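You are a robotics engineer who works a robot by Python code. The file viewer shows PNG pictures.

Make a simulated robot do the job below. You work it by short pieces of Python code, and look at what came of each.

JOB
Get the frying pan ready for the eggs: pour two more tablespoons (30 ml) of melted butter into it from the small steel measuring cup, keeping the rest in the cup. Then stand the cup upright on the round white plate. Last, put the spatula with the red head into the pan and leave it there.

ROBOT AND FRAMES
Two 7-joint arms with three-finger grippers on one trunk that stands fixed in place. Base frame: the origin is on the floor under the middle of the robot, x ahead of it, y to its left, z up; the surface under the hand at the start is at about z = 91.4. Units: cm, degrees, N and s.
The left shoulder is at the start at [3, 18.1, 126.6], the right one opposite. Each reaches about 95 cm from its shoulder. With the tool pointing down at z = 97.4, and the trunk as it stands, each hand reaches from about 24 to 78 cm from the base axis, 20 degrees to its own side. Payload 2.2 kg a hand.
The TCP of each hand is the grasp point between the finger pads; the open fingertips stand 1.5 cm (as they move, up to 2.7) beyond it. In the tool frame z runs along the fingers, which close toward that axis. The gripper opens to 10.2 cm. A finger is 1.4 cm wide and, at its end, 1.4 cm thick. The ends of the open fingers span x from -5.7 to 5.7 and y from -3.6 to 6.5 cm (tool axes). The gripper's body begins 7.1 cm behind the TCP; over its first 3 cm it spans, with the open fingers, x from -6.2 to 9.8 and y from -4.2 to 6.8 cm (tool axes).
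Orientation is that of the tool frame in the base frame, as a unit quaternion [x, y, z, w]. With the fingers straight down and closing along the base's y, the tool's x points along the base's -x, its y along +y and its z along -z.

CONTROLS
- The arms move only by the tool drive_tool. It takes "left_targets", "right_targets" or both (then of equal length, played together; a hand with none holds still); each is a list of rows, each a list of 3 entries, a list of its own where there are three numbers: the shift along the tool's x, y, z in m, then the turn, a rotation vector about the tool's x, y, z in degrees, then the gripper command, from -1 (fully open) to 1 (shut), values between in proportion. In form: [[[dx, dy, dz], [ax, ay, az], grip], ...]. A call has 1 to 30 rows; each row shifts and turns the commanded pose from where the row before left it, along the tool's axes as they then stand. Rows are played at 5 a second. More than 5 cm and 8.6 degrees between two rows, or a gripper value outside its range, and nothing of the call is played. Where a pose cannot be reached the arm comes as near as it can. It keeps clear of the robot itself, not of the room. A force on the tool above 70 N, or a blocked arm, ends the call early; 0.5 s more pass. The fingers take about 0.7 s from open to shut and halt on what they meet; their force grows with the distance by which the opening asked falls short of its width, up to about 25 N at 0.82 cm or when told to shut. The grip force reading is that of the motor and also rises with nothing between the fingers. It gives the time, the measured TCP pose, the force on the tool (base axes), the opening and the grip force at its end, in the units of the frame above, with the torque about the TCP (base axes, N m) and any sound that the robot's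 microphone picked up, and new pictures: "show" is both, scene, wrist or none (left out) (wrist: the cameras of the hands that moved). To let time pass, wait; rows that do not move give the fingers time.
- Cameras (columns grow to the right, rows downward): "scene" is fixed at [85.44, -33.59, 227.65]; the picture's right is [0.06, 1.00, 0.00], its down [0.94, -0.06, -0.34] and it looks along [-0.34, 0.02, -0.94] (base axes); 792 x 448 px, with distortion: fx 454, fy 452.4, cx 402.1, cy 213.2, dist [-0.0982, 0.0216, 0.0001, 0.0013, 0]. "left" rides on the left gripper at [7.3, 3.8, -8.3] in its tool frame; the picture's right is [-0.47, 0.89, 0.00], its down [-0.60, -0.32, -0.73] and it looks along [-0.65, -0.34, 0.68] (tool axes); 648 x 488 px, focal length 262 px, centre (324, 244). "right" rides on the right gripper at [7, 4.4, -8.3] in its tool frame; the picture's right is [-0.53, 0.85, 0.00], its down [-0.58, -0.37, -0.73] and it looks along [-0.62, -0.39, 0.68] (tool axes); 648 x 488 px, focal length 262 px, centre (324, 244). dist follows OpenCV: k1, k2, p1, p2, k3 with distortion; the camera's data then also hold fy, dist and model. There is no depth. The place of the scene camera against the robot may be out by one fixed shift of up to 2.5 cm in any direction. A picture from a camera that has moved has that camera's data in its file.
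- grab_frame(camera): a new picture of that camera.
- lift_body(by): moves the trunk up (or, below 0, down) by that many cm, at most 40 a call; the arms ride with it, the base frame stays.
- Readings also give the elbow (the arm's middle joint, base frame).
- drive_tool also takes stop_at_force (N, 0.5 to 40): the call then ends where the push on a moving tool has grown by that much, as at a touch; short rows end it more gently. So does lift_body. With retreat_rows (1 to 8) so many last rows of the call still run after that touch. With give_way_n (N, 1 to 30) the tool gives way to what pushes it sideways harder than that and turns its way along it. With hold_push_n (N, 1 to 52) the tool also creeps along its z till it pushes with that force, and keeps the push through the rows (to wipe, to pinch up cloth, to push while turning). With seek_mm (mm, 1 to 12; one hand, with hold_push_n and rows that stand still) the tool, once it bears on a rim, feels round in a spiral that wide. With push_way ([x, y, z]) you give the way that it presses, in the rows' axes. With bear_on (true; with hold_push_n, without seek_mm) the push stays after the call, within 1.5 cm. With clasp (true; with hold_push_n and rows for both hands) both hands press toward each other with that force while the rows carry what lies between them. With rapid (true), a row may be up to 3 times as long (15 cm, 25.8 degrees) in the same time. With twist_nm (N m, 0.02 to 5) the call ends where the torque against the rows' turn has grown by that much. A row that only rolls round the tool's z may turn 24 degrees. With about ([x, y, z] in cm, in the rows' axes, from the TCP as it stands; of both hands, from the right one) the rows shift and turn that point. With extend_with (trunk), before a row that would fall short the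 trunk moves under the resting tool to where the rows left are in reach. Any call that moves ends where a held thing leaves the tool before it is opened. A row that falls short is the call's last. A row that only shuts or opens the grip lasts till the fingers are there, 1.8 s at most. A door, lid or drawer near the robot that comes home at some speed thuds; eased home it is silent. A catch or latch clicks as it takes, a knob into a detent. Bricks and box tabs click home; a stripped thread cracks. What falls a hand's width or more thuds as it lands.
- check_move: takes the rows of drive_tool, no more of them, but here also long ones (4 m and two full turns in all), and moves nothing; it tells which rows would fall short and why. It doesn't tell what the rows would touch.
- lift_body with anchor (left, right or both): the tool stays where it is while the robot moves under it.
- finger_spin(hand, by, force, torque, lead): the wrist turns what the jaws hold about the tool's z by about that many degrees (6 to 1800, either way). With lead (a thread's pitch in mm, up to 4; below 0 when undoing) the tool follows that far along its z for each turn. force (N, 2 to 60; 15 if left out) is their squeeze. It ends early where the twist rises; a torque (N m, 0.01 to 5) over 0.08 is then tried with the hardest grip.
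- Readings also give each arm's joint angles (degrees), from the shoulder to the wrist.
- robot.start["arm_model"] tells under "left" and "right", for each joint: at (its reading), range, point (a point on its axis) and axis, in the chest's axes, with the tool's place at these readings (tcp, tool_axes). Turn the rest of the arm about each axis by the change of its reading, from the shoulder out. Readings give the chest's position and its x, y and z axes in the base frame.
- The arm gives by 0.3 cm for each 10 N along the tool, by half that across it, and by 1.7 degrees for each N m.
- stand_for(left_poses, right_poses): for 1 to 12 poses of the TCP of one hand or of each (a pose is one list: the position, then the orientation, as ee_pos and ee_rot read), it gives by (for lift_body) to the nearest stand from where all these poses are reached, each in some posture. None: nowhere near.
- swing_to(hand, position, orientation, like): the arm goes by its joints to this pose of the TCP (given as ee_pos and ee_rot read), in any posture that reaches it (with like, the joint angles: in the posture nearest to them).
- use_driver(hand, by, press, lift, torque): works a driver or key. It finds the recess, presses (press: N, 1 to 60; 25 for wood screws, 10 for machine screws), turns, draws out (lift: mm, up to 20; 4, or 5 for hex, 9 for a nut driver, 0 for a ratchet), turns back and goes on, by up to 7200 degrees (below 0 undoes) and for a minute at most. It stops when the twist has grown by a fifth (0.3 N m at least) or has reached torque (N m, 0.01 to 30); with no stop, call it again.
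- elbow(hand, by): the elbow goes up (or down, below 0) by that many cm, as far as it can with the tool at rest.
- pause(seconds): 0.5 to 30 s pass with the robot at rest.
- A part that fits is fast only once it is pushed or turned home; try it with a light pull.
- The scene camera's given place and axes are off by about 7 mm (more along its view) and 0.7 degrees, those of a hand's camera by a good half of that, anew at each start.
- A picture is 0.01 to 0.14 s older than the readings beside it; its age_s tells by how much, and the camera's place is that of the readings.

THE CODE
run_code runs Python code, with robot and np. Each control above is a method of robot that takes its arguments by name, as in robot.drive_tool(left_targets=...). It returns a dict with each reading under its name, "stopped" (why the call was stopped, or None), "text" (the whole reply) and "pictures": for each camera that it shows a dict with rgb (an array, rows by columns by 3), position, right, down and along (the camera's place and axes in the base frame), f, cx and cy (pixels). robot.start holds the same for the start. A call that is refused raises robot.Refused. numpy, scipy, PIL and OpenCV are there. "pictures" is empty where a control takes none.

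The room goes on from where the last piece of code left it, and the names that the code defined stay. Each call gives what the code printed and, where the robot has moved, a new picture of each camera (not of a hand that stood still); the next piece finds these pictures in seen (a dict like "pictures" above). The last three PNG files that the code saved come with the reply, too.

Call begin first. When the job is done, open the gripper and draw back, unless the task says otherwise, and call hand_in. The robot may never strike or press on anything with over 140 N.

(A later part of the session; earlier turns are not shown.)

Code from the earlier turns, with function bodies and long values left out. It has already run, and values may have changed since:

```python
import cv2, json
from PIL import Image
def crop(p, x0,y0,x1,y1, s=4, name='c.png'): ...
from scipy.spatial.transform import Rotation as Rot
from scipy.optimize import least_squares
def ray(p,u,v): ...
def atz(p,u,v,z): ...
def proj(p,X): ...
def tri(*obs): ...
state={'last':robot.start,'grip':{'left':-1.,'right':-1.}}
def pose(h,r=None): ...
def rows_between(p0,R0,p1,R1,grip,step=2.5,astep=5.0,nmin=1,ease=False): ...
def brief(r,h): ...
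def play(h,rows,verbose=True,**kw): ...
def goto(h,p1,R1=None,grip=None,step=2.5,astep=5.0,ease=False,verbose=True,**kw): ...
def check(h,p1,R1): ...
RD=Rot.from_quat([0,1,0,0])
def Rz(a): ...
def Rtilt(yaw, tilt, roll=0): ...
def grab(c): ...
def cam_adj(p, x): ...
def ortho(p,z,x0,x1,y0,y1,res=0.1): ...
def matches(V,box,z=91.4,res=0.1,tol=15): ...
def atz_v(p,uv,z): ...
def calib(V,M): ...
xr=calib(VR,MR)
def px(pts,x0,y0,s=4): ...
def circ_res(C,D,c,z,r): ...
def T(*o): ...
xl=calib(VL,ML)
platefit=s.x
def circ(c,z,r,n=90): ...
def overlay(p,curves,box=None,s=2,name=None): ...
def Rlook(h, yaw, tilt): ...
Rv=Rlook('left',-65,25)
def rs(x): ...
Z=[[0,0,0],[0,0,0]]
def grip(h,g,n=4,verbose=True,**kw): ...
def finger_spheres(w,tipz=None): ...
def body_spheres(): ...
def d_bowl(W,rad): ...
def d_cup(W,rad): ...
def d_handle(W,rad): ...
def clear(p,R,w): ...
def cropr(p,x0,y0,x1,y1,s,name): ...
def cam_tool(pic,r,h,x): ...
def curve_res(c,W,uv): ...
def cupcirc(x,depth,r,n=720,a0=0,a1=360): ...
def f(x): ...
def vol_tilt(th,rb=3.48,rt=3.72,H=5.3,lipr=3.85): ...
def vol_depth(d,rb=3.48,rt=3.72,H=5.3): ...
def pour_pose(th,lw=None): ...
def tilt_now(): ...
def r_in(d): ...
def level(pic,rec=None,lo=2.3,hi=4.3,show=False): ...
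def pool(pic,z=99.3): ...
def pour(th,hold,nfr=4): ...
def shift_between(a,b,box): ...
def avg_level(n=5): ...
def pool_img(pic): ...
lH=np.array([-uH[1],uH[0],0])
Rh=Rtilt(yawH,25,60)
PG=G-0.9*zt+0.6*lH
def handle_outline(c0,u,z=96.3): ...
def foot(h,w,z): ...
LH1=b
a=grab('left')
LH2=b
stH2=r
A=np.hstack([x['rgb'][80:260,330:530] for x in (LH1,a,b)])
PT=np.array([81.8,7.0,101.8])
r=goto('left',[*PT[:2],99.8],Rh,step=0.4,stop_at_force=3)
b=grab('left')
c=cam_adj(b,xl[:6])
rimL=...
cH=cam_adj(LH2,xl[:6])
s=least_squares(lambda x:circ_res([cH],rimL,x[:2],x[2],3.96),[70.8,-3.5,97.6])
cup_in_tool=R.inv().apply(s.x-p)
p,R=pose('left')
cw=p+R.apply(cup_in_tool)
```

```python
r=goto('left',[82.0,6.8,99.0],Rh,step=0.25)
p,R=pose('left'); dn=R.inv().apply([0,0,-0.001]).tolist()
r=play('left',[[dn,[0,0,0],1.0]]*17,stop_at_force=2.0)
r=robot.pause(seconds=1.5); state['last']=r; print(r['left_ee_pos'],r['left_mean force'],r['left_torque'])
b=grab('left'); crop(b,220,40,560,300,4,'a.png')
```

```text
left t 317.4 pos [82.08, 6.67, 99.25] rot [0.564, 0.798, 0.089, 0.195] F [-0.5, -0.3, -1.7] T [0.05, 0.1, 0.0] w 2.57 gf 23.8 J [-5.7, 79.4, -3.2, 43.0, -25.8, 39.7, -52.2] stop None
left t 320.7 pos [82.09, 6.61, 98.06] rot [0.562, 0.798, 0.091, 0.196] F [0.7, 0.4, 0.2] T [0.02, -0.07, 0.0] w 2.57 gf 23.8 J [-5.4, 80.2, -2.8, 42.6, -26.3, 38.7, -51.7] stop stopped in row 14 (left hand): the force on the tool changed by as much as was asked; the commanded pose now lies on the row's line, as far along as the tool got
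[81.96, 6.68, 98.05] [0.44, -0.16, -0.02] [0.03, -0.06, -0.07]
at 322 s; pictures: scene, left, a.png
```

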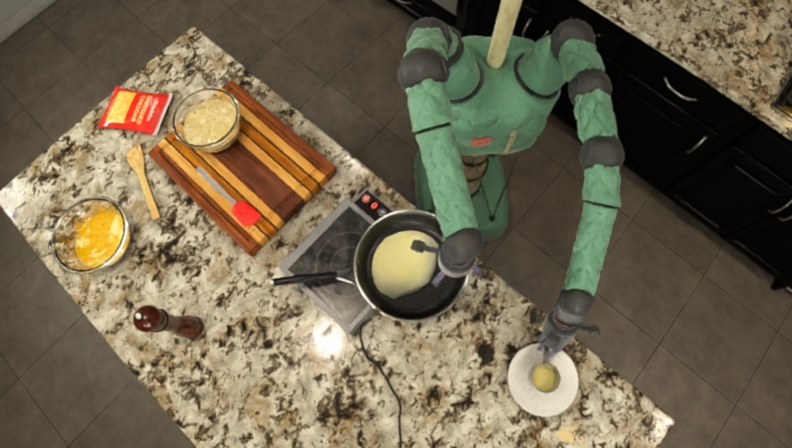

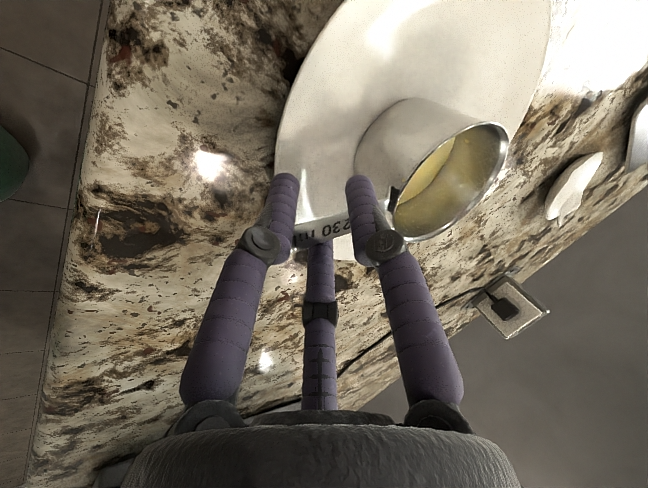

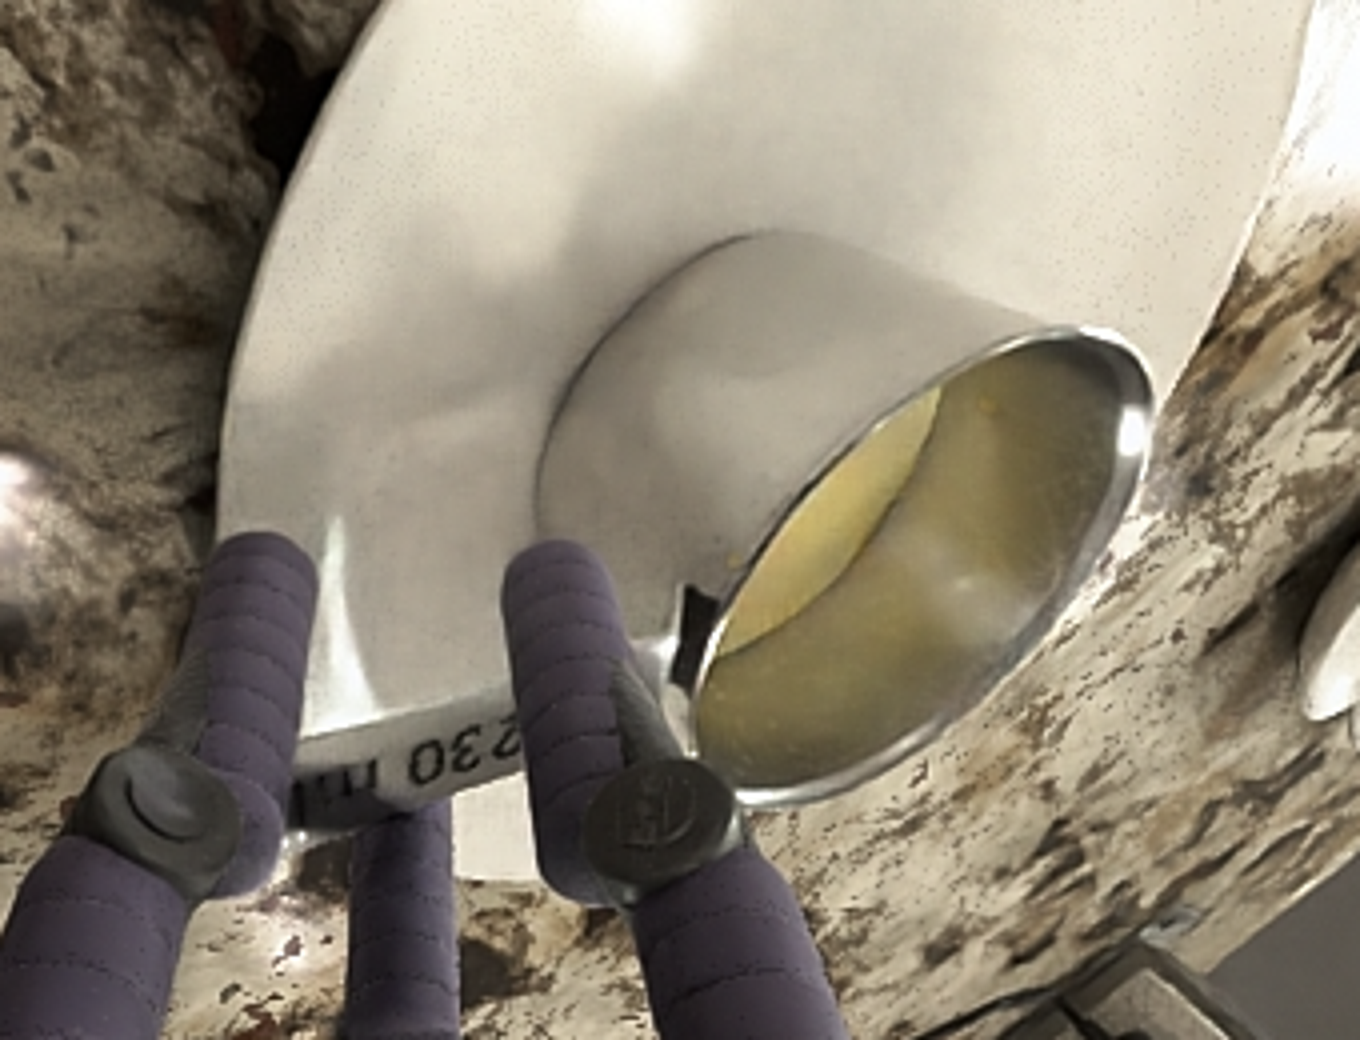

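```python
r=play('left',[Z+[float(g)] for g in (0.6,0.52,0.46,0.4,0.32,0.25,0.2,0.2,0.2)])
r=play('left',[[[0,0,-0.001],[0,0,0],0.15],[[0,0,-0.002],[0,0,0],0.1]]+[[[0,0,-0.004],[0,0,0],0.05]]*12,stop_at_force=3)
a=grab('left')
if not r['stopped']:
    r=goto('left',[72,10,114],Rh)
crop(a,220,0,560,260,4,'a.png'); crop(grab('scene'),480,300,620,440,7,'b.png')
```

```text
left t 324.5 pos [82.0, 6.68, 98.06] rot [0.563, 0.797, 0.09, 0.199] F [0.6, 0.3, -0.2] T [-0.04, 0.02, -0.01] w 3.89 gf 0.0 J [-5.3, 79.7, -2.6, 43.2, -26.0, 38.1, -52.1] stop None
left t 327.8 pos [79.76, 7.03, 102.64] rot [0.563, 0.797, 0.089, 0.199] F [0.1, 0.2, -0.6] T [-0.01, 0.0, 0.03] w 4.63 gf 0.1 J [-6.5, 68.7, 0.6, 54.1, -28.5, 35.9, -48.2] stop None
left t 329.6 pos [72.18, 9.79, 113.8] rot [0.56, 0.8, 0.092, 0.195] F [-0.2, 0.0, 1.1] T [-0.01, -0.01, 0.0] w 4.63 gf 0.1 J [-8.7, 43.8, 5.4, 77.0, -32.3, 34.8, -42.1] stop None
at 330 s; pictures: scene, left, a.png, b.png
```

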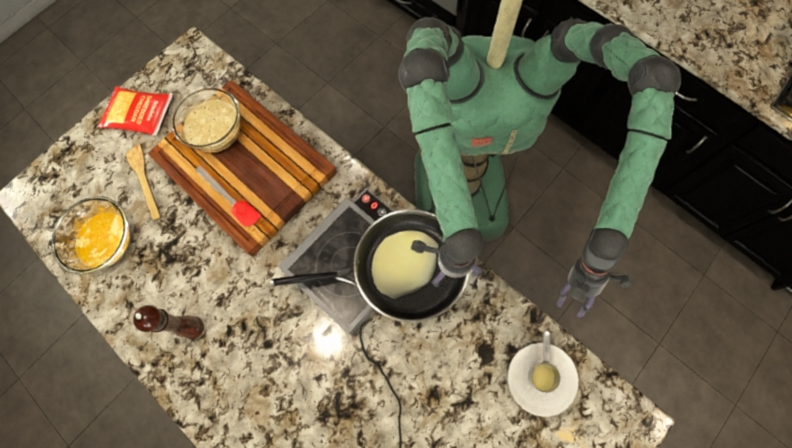

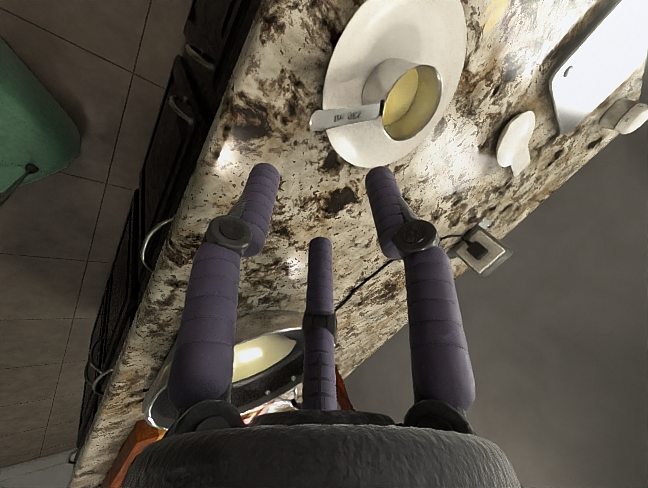

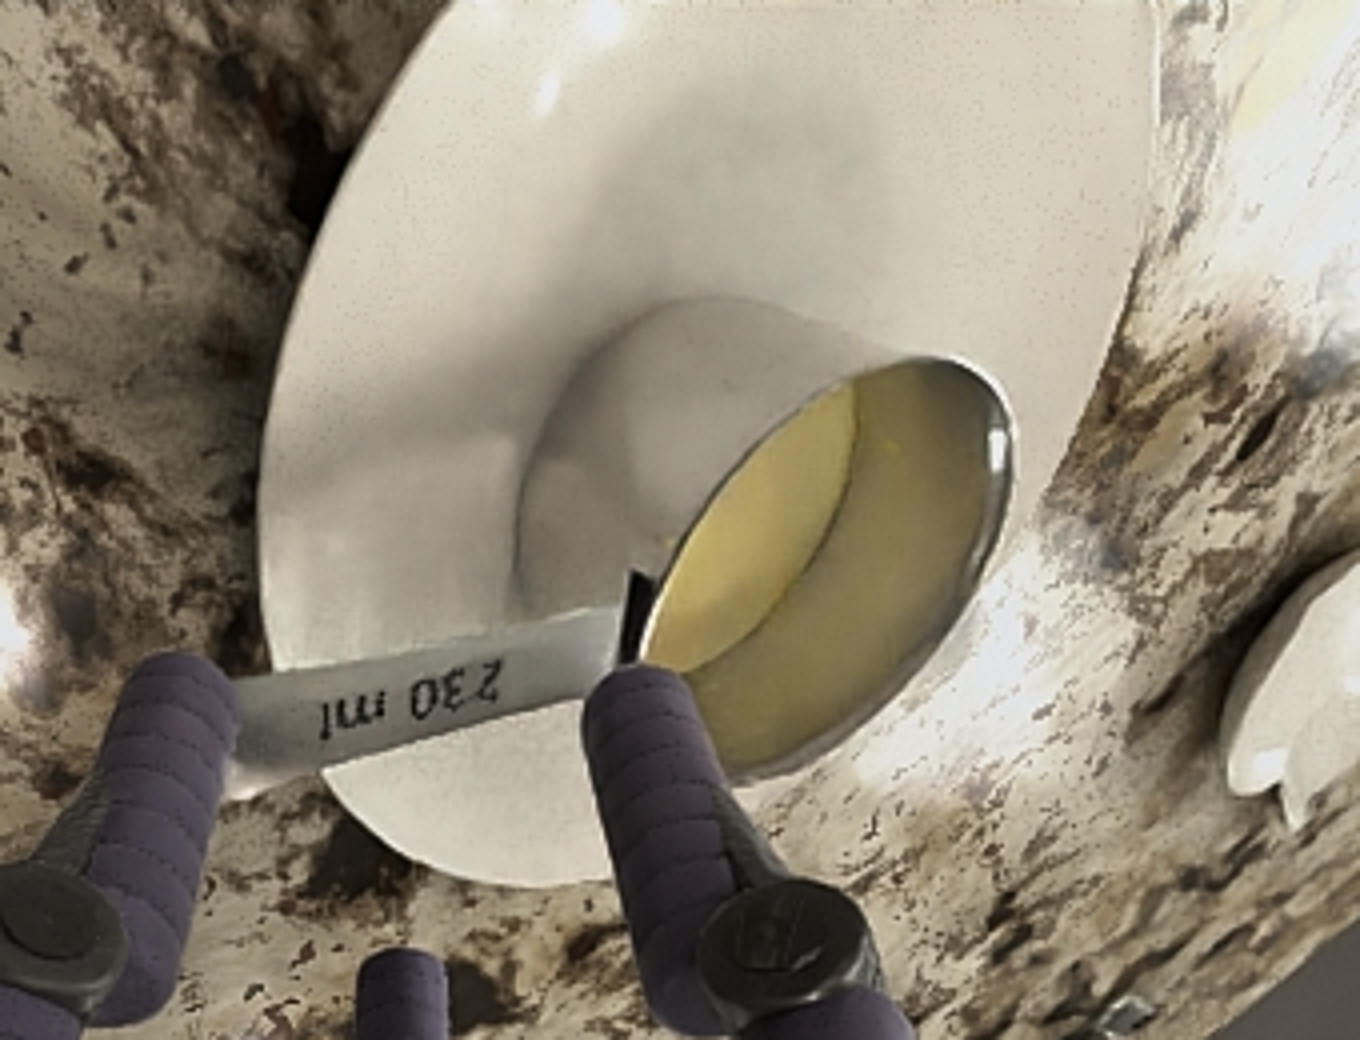

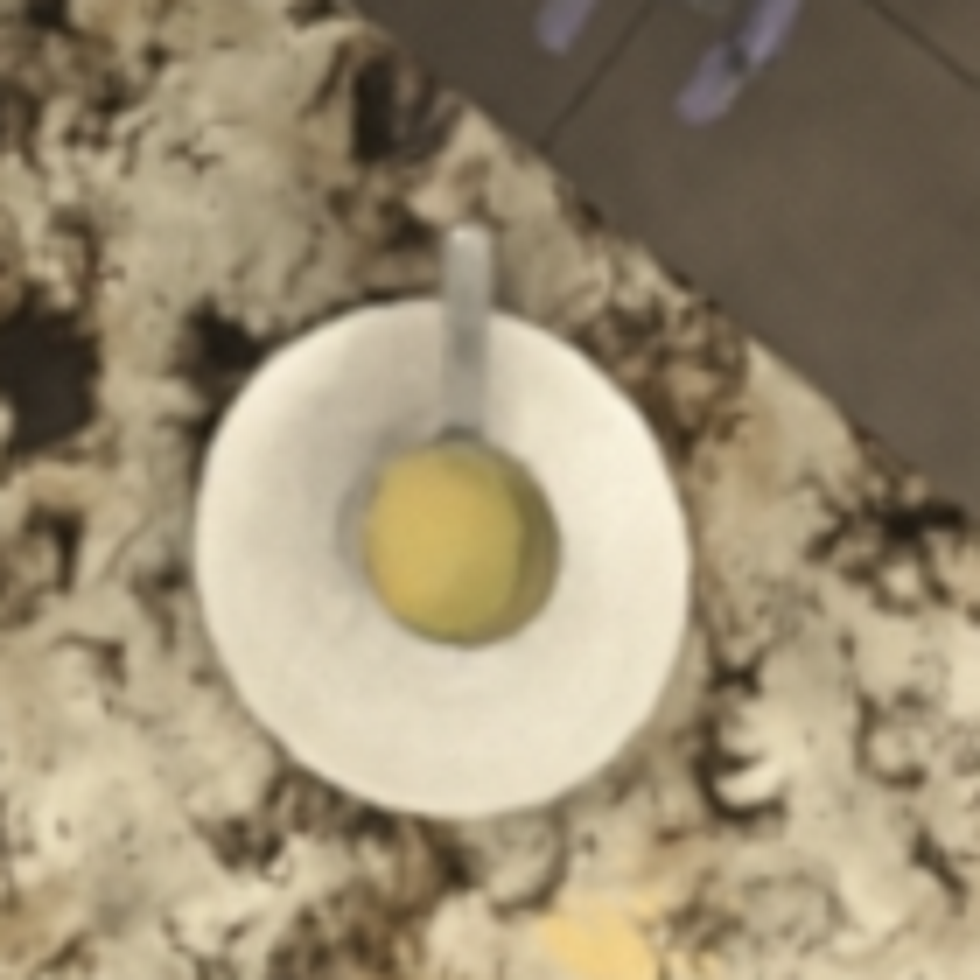

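```python
r=goto('left',[54,8,120],Rv,grip=-1,astep=8)
r=goto('right',[52,-36,122],Rz(30)*RD,grip=-1,astep=8)
r=goto('right',[32,-70,120],Rz(-15)*RD,astep=8)
SP=[]
r=goto('right',[31,-80,110],Rz(-15)*RD); SP.append(grab('right'))
r=goto('right',[33,-80,106],Rz(-60)*RD); SP.append(grab('right'))
print(r['chest position'])
Image.fromarray(cv2.resize(SP[0]['rgb'][:330],None,fx=2.4,fy=2.4,interpolation=cv2.INTER_CUBIC)).save('a.png')
Image.fromarray(cv2.resize(SP[1]['rgb'][:330],None,fx=2.4,fy=2.4,interpolation=cv2.INTER_CUBIC)).save('b.png')
```

```text
left t 331.8 pos [53.99, 8.3, 120.24] rot [0.316, 0.924, -0.156, 0.149] F [0.0, 0.3, 0.2] T [0.01, 0.02, -0.01] w 10.0 gf 0.0 J [-7.4, 18.5, 8.9, 102.4, 2.2, 39.7, -33.8] stop None
right t 334.5 pos [52.02, -35.93, 121.99] rot [-0.26, 0.966, 0.0, 0.002] F [-0.4, 0.1, 0.0] T [-0.05, 0.01, -0.02] w 9.74 gf 0.1 J [12.0, 12.3, 15.5, 84.3, -21.6, 64.8, -33.5] stop None
right t 338.3 pos [31.91, -70.1, 120.17] rot [0.131, 0.991, 0.002, -0.001] F [0.1, -0.1, 0.4] T [-0.01, 0.01, 0.0] w 9.74 gf 0.0 J [56.3, 16.5, 8.9, 70.6, -11.7, 67.7, -38.5] stop None
right t 340.1 pos [30.98, -79.92, 110.19] rot [0.13, 0.991, -0.001, -0.001] F [0.3, 0.0, -0.8] T [-0.01, 0.02, -0.03] w 9.74 gf 0.1 J [63.5, 38.5, 4.9, 50.1, -9.6, 68.4, -46.4] stop None
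right t 342.7 pos [32.97, -80.13, 105.9] rot [0.503, 0.864, -0.001, 0.001] F [1.2, 0.1, -0.5] T [0.01, 0.02, 0.02] w 9.74 gf 0.0 J [62.5, 43.6, 5.6, 46.1, -9.9, 66.8, 0.3] stop None
[0.41, -0.27, 126.52]
at 343 s; pictures: scene, right, left, a.png, b.png
```

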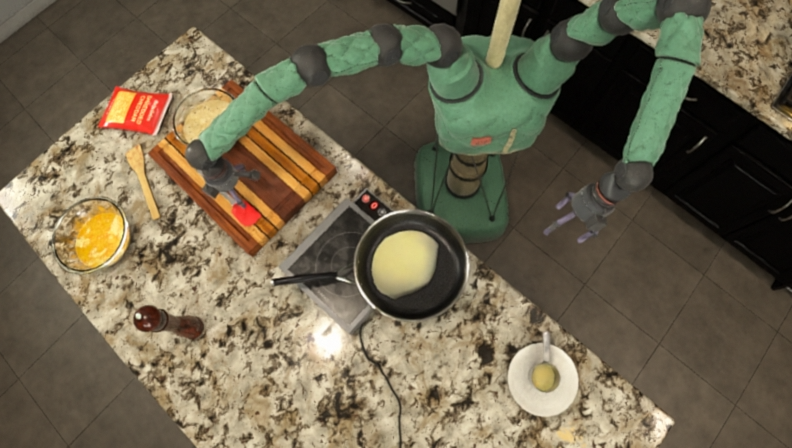

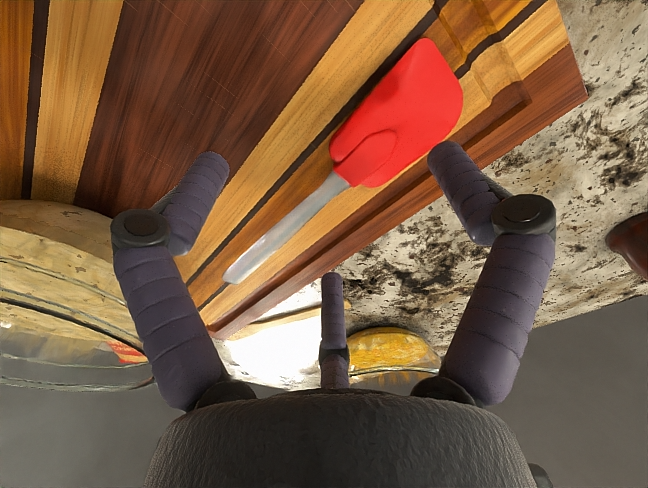

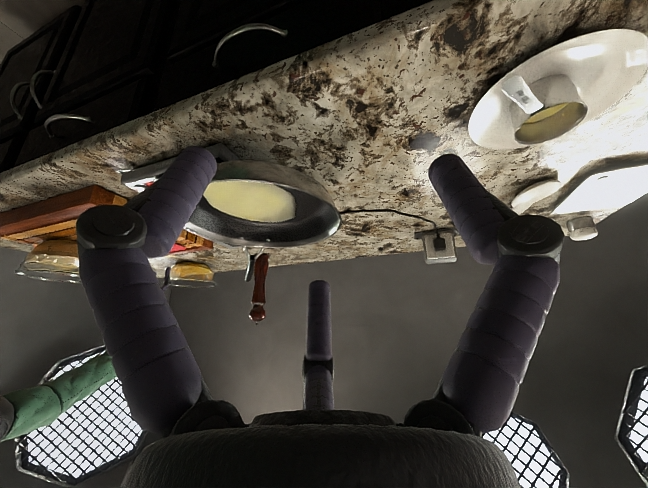

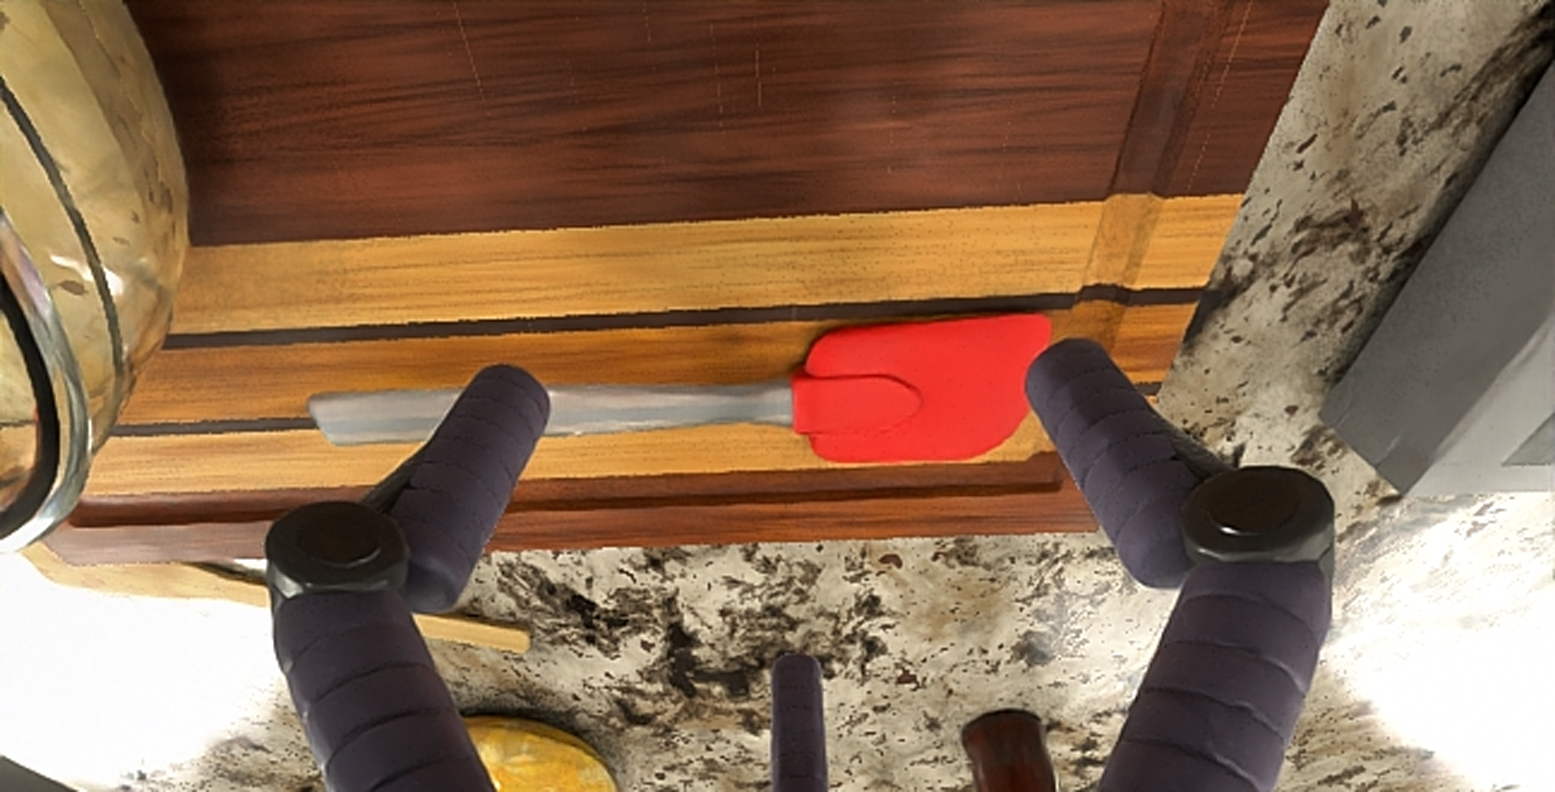

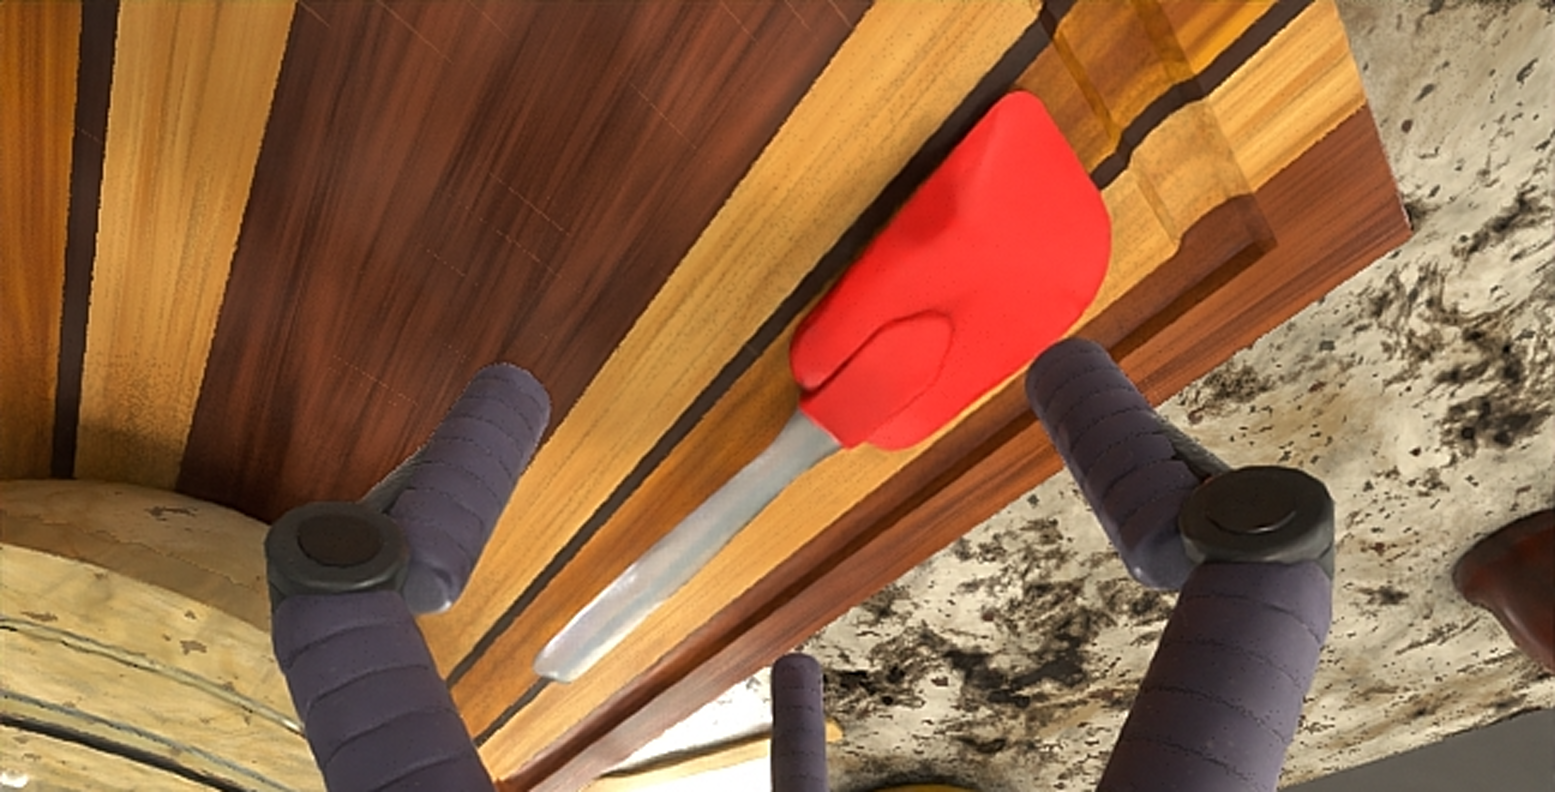

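```python
r=goto('right',[31,-82,106],Rz(35)*RD,astep=8); SP.append(grab('right'))
CS=[cam_adj(p,xr[:6]) for p in SP]
def q(i,x,y): return (CS[i],x/2.4-0.5,y/2.4-0.5)
print('end near',tri(q(0,310,400),q(1,534,667)),'end far',tri(q(0,330,444),q(1,565,683)))
print('neck near',tri(q(0,793,377),q(1,800,406)),'neck far',tri(q(0,798,433),q(1,848,448)))
print('tip corner',tri(q(0,1048,317),q(1,1020,91)))
print('boss',tri(q(0,921,400),q(1,948,322)))
print('board',tri(q(0,1060,489),q(1,1276,246)))
Image.fromarray(cv2.resize(SP[2]['rgb'][:330],None,fx=2.4,fy=2.4,interpolation=cv2.INTER_CUBIC)).save('a.png')
def Rlean(heading,tilt,psi):
    th=np.radians(heading); return Rot.from_rotvec(np.radians(tilt)*np.array([np.sin(th),-np.cos(th),0]))*Rz(psi)*RD
for tilt in (0,3,5,8,11):
    print(tilt,Rlean(-68,tilt,-15).apply([0,0,1]),check('right',[31.5,-85.8,99],Rlean(-68,tilt,-15))[:130], robot.stand_for(right_poses=[[31.5,-85.8,99.]+list(map(float,Rlean(-68,tilt,-15).as_quat()))])['by'])
```

```text
right t 345.6 pos [31.13, -81.87, 106.14] rot [-0.305, 0.952, 0.002, -0.002] F [-0.3, 0.6, 0.0] T [-0.01, 0.02, 0.01] w 9.74 gf 0.1 J [64.7, 47.1, 2.5, 42.8, -9.2, 69.7, -98.3] stop None
end near (array([ 20.43, -95.36,  97.07]), [0.02, 0.02]) end far (array([ 21.55, -96.8 ,  97.14]), [0.08, 0.08])
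neck near (array([ 33.32, -82.15,  97.09]), [0.0, 0.0]) neck far (array([ 34.84, -83.46,  97.63]), [0.06, 0.06])
tip corner (array([ 38.43, -74.61,  96.81]), [0.02, 0.02])
boss (array([ 37.42, -79.49,  97.42]), [0.06, 0.06])
board (array([ 46.14, -78.32,  96.39]), [0.07, 0.07])
0 [ 0.  0. -1.] right hand would fall short: row 3 (row 3: the arm is stretched; short by 1.5 cm and 8.0 degrees; no clear posture reaches the las None
3 [ 0.02 -0.05 -1.  ] every row is in reach None
5 [ 0.03 -0.08 -1.  ] every row is in reach None
8 [ 0.05 -0.13 -0.99] every row is in reach None
11 [ 0.07 -0.18 -0.98] every row is in reach None
at 346 s; pictures: scene, right, a.png
```

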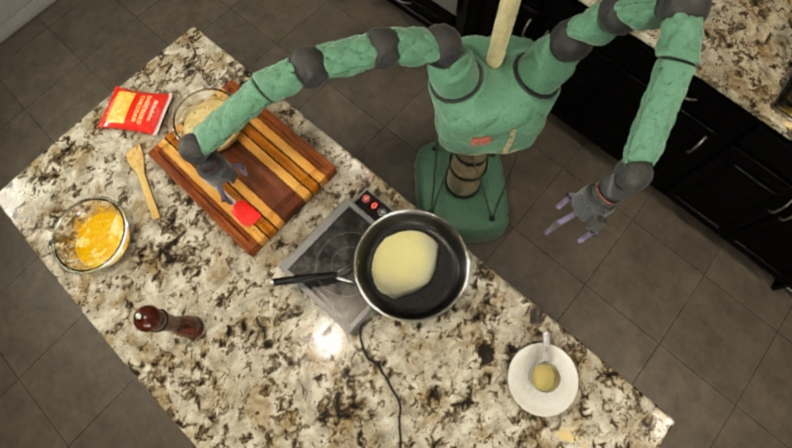

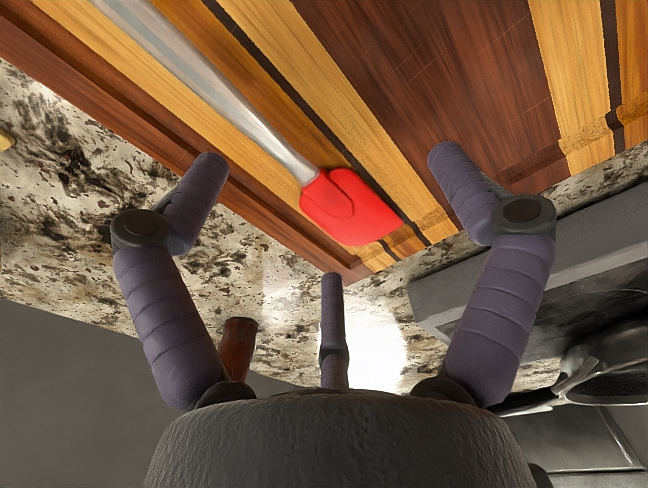

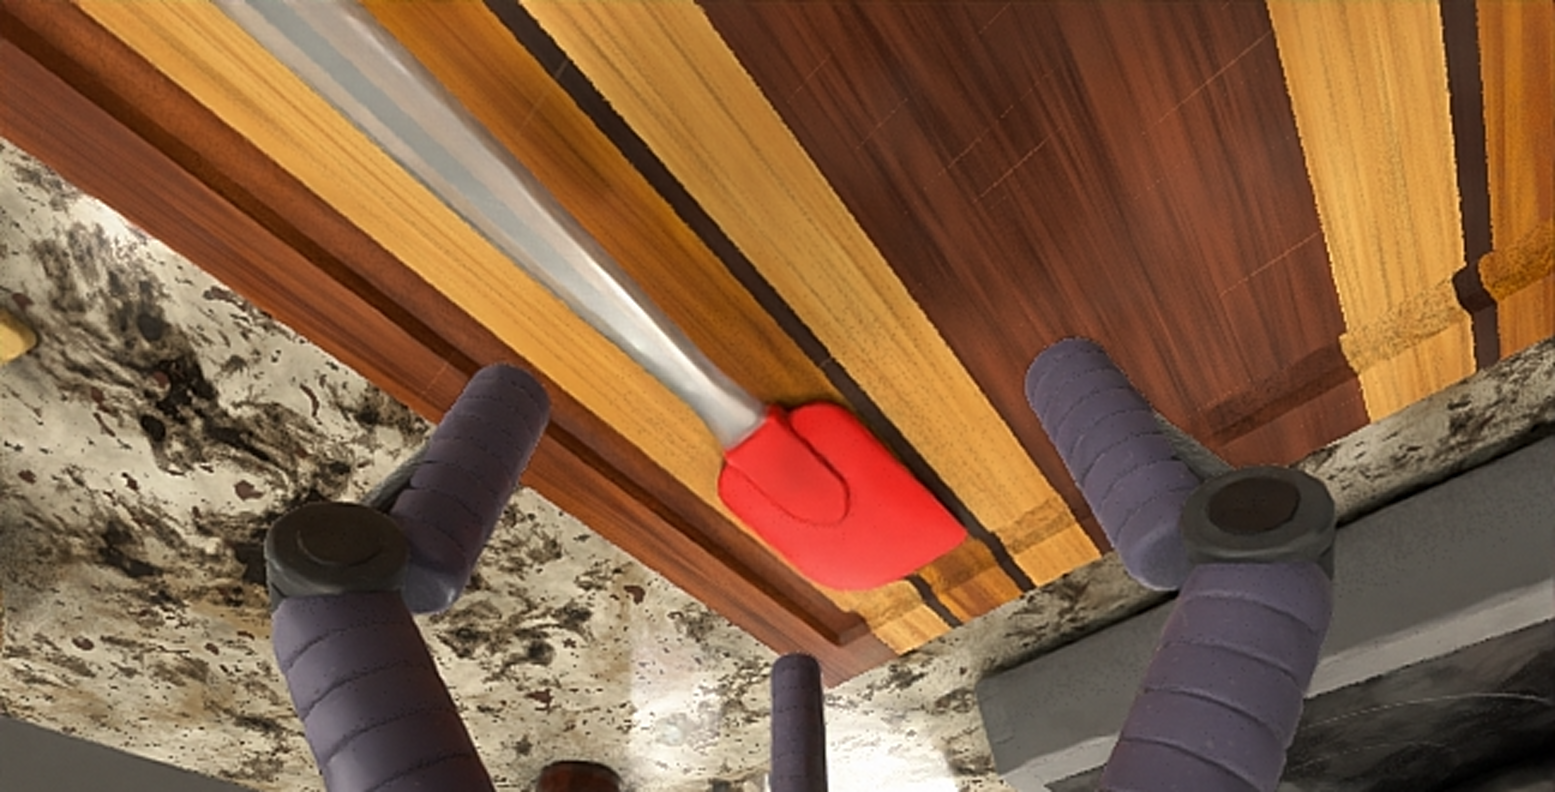

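```python
NK=np.array([34.0,-82.8,96.85]); aS=np.array([np.cos(np.radians(45.7)),np.sin(np.radians(45.7)),0]); oS=np.array([aS[1],-aS[0],0])
for i,pts in ((2,[(215,0),(400,165),(560,300),(660,378),(720,440)]),(2,[(362,0),(520,158),(620,270),(700,350),(765,402)]),(0,[(560,387),(650,385),(740,385),(785,380)]),(0,[(550,437),(650,430),(740,423),(790,428)])):
    W=atz_v(CS[i],np.array(pts)/2.4-0.5,96.9)-NK; print(i,np.round(np.stack([W@aS,W@oS],1),2).tolist())
Rsp=Rlean(-44.3,5.5,-14.3); zs=Rsp.apply([0,0,1])
GS=NK-4.4*aS-0.5*oS; GS[2]=96.35
PSP=GS-zs*2.7+[0,0,0.2]; print(PSP,check('right',PSP,Rsp))
r=goto('right',PSP-6*zs,Rsp,grip=-0.1,astep=8)
r=goto('right',PSP-2*zs,Rsp,step=0.5,stop_at_force=3)
c=cam_adj(grab('right'),xr[:6]); overlay(c,[foot('right',r['right_grip_width'],96.9)],(120,60,600,330),3,'a.png');
```

```text
2 [[-14.71, 1.1], [-10.85, 1.2], [-6.43, 1.13], [-3.04, 0.91], [-0.26, 1.17]]
2 [[-12.66, -1.13], [-8.97, -1.05], [-5.79, -0.74], [-2.81, -0.65], [-0.26, -0.89]]
0 [[-8.83, -0.89], [-5.41, -0.8], [-2.02, -0.62], [-0.31, -0.73]]
0 [[-9.92, 1.26], [-5.81, 1.15], [-2.18, 1.02], [-0.21, 1.36]]
[ 30.38 -85.42  99.24] every row is in reach
right t 348.3 pos [29.82, -85.02, 105.13] rot [0.127, 0.991, -0.028, 0.039] F [0.1, 0.0, 0.2] T [-0.03, 0.01, 0.01] w 5.39 gf 0.0 J [67.7, 47.8, 3.3, 41.1, -5.6, 64.0, -52.4] stop None
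right t 350.3 pos [30.35, -85.32, 101.27] rot [0.127, 0.991, -0.027, 0.039] F [0.2, -0.1, -0.9] T [0.02, 0.02, 0.02] w 5.39 gf 0.0 J [67.8, 52.7, 3.0, 37.9, -5.6, 62.6, -52.4] stop None
at 350 s; pictures: scene, right, a.png
```

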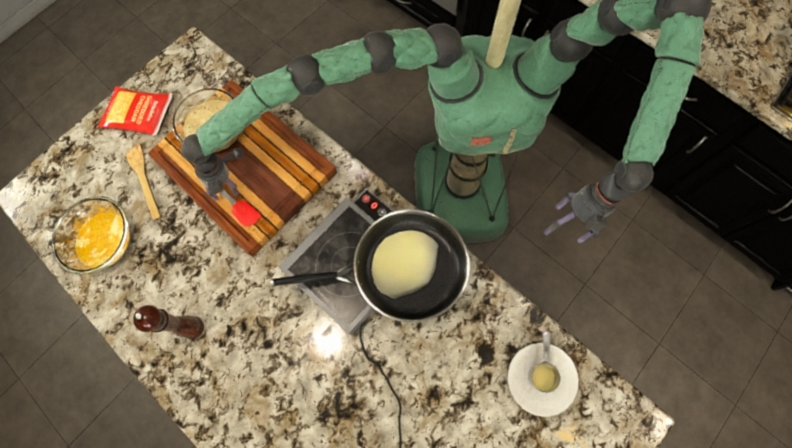

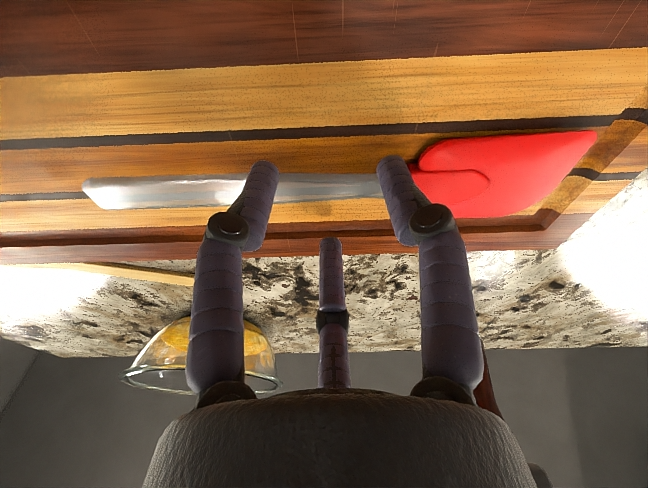

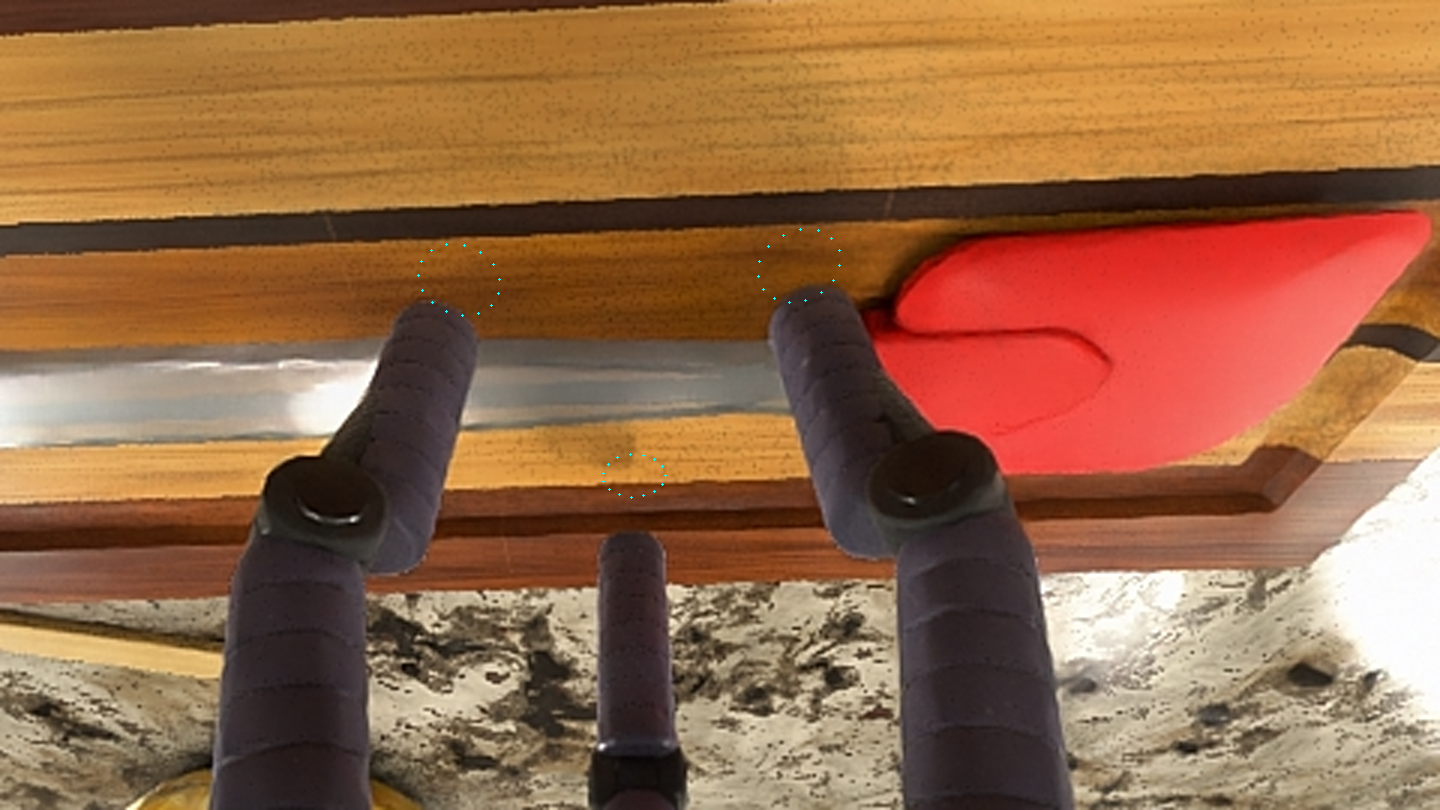

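```python
r=play('right',[[[0,0,0.003],[0,0,0],-0.1]]*4+[[[0,0,0.001],[0,0,0],-0.1]]*14,stop_at_force=3)
r=robot.pause(seconds=0.6); state['last']=r; print(r['right_ee_pos'],r['right_mean force'])
a=grab('right'); crop(a,120,60,600,330,3,'a.png')
```

```text
right t 354.1 pos [30.33, -85.42, 99.17] rot [0.122, 0.991, -0.031, 0.039] F [-0.4, -0.6, 1.2] T [0.03, 0.01, -0.02] w 5.39 gf 0.1 J [68.0, 54.9, 3.1, 36.7, -5.8, 61.3, -52.9] stop stopped in row 17 (right hand): the force on the tool changed by as much as was asked; the commanded pose now lies on the row's line, as far along as the tool got
[30.32, -85.41, 99.17] [-0.34, 0.17, 0.98]
at 355 s; pictures: scene, right, a.png
```

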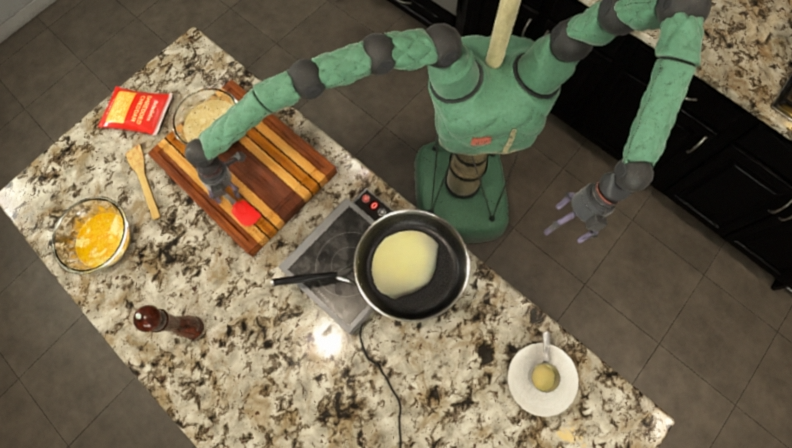

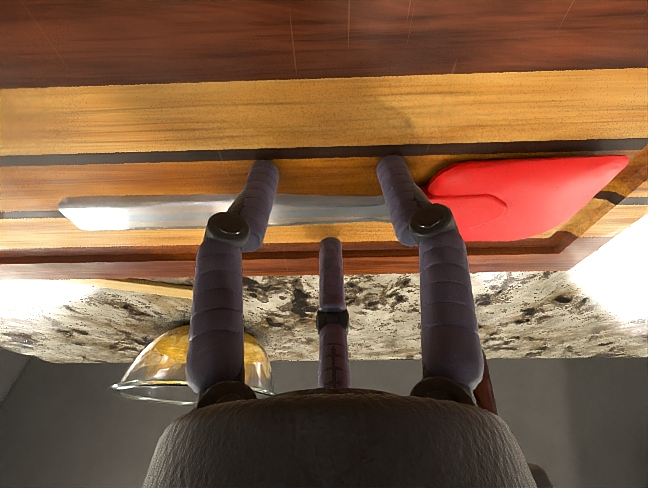

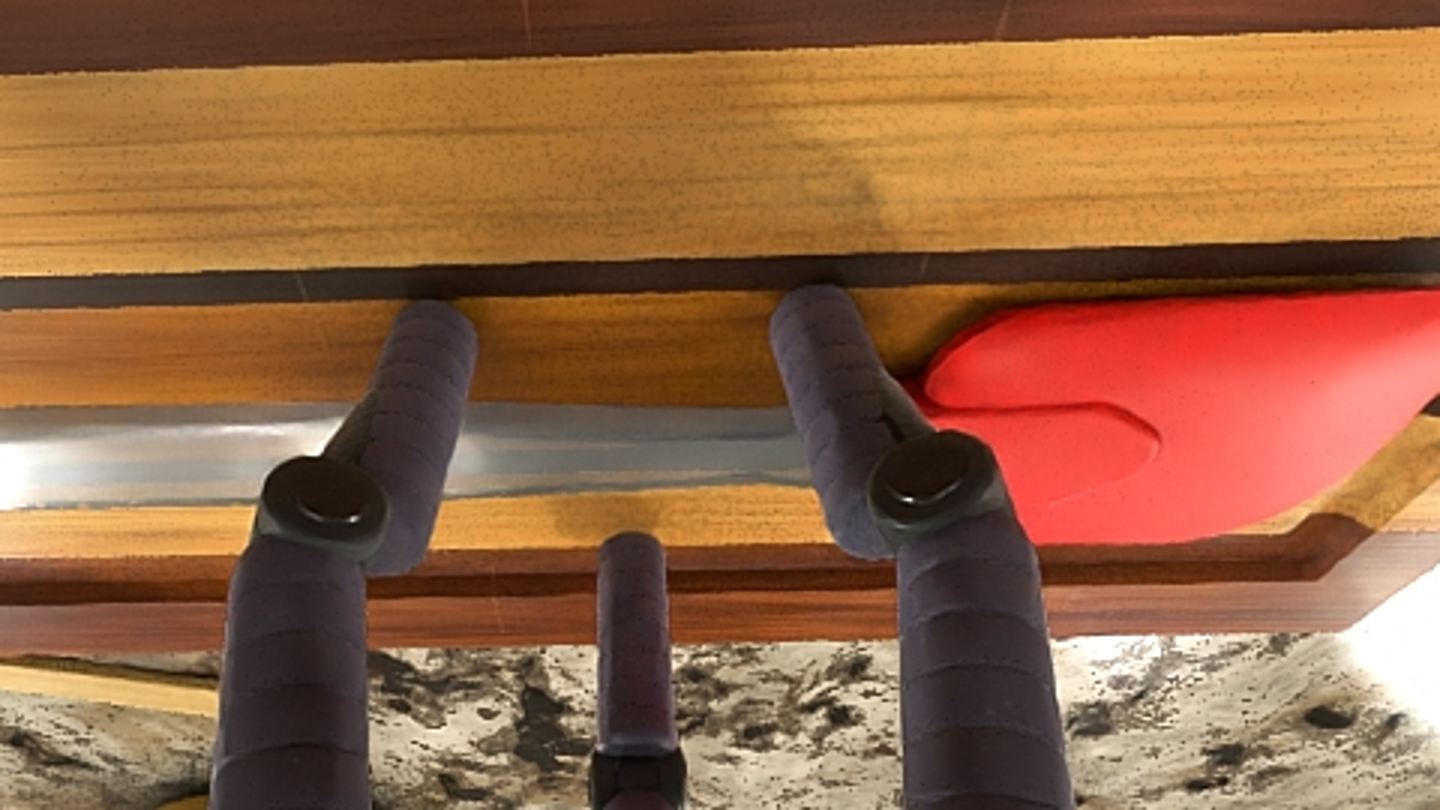

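```python
r=play('right',[[[0,0,-0.0005],[0,0,0],0.0]]+[Z+[float(g)] for g in (0.12,0.24,0.34,0.42,0.5,0.58,0.66,0.75,0.85,1,1,1)])
a=grab('right'); stS=r
r=play('right',[[[0,0,-0.002],[0,0,0],1.0]]*3+[[[0,0,-0.004],[0,0,0],1.0]]*5)
r=robot.pause(seconds=1.5); state['last']=r; print(r['right_mean force'],r['right_grip_width'])
b=grab('right'); SH=b; stS2=r
Image.fromarray(cv2.resize(np.vstack([a['rgb'][110:290],b['rgb'][110:290]]),None,fx=2.4,fy=2.4,interpolation=cv2.INTER_CUBIC)).save('a.png')
```

```text
right t 359.0 pos [30.21, -85.41, 99.27] rot [0.123, 0.991, -0.031, 0.038] F [0.9, -0.1, 0.5] T [0.02, -0.02, 0.04] w 3.09 gf 23.3 J [68.0, 54.6, 3.2, 36.9, -5.7, 61.3, -52.9] stop None
right t 361.2 pos [30.05, -85.17, 101.85] rot [0.123, 0.991, -0.031, 0.038] F [-0.1, 0.2, -0.5] T [-0.02, 0.06, 0.0] w 3.09 gf 22.9 J [67.8, 51.4, 3.5, 39.0, -5.8, 62.2, -52.8] stop None
[0.12, 0.07, -0.69] 3.09
at 363 s; pictures: scene, right, a.png
```

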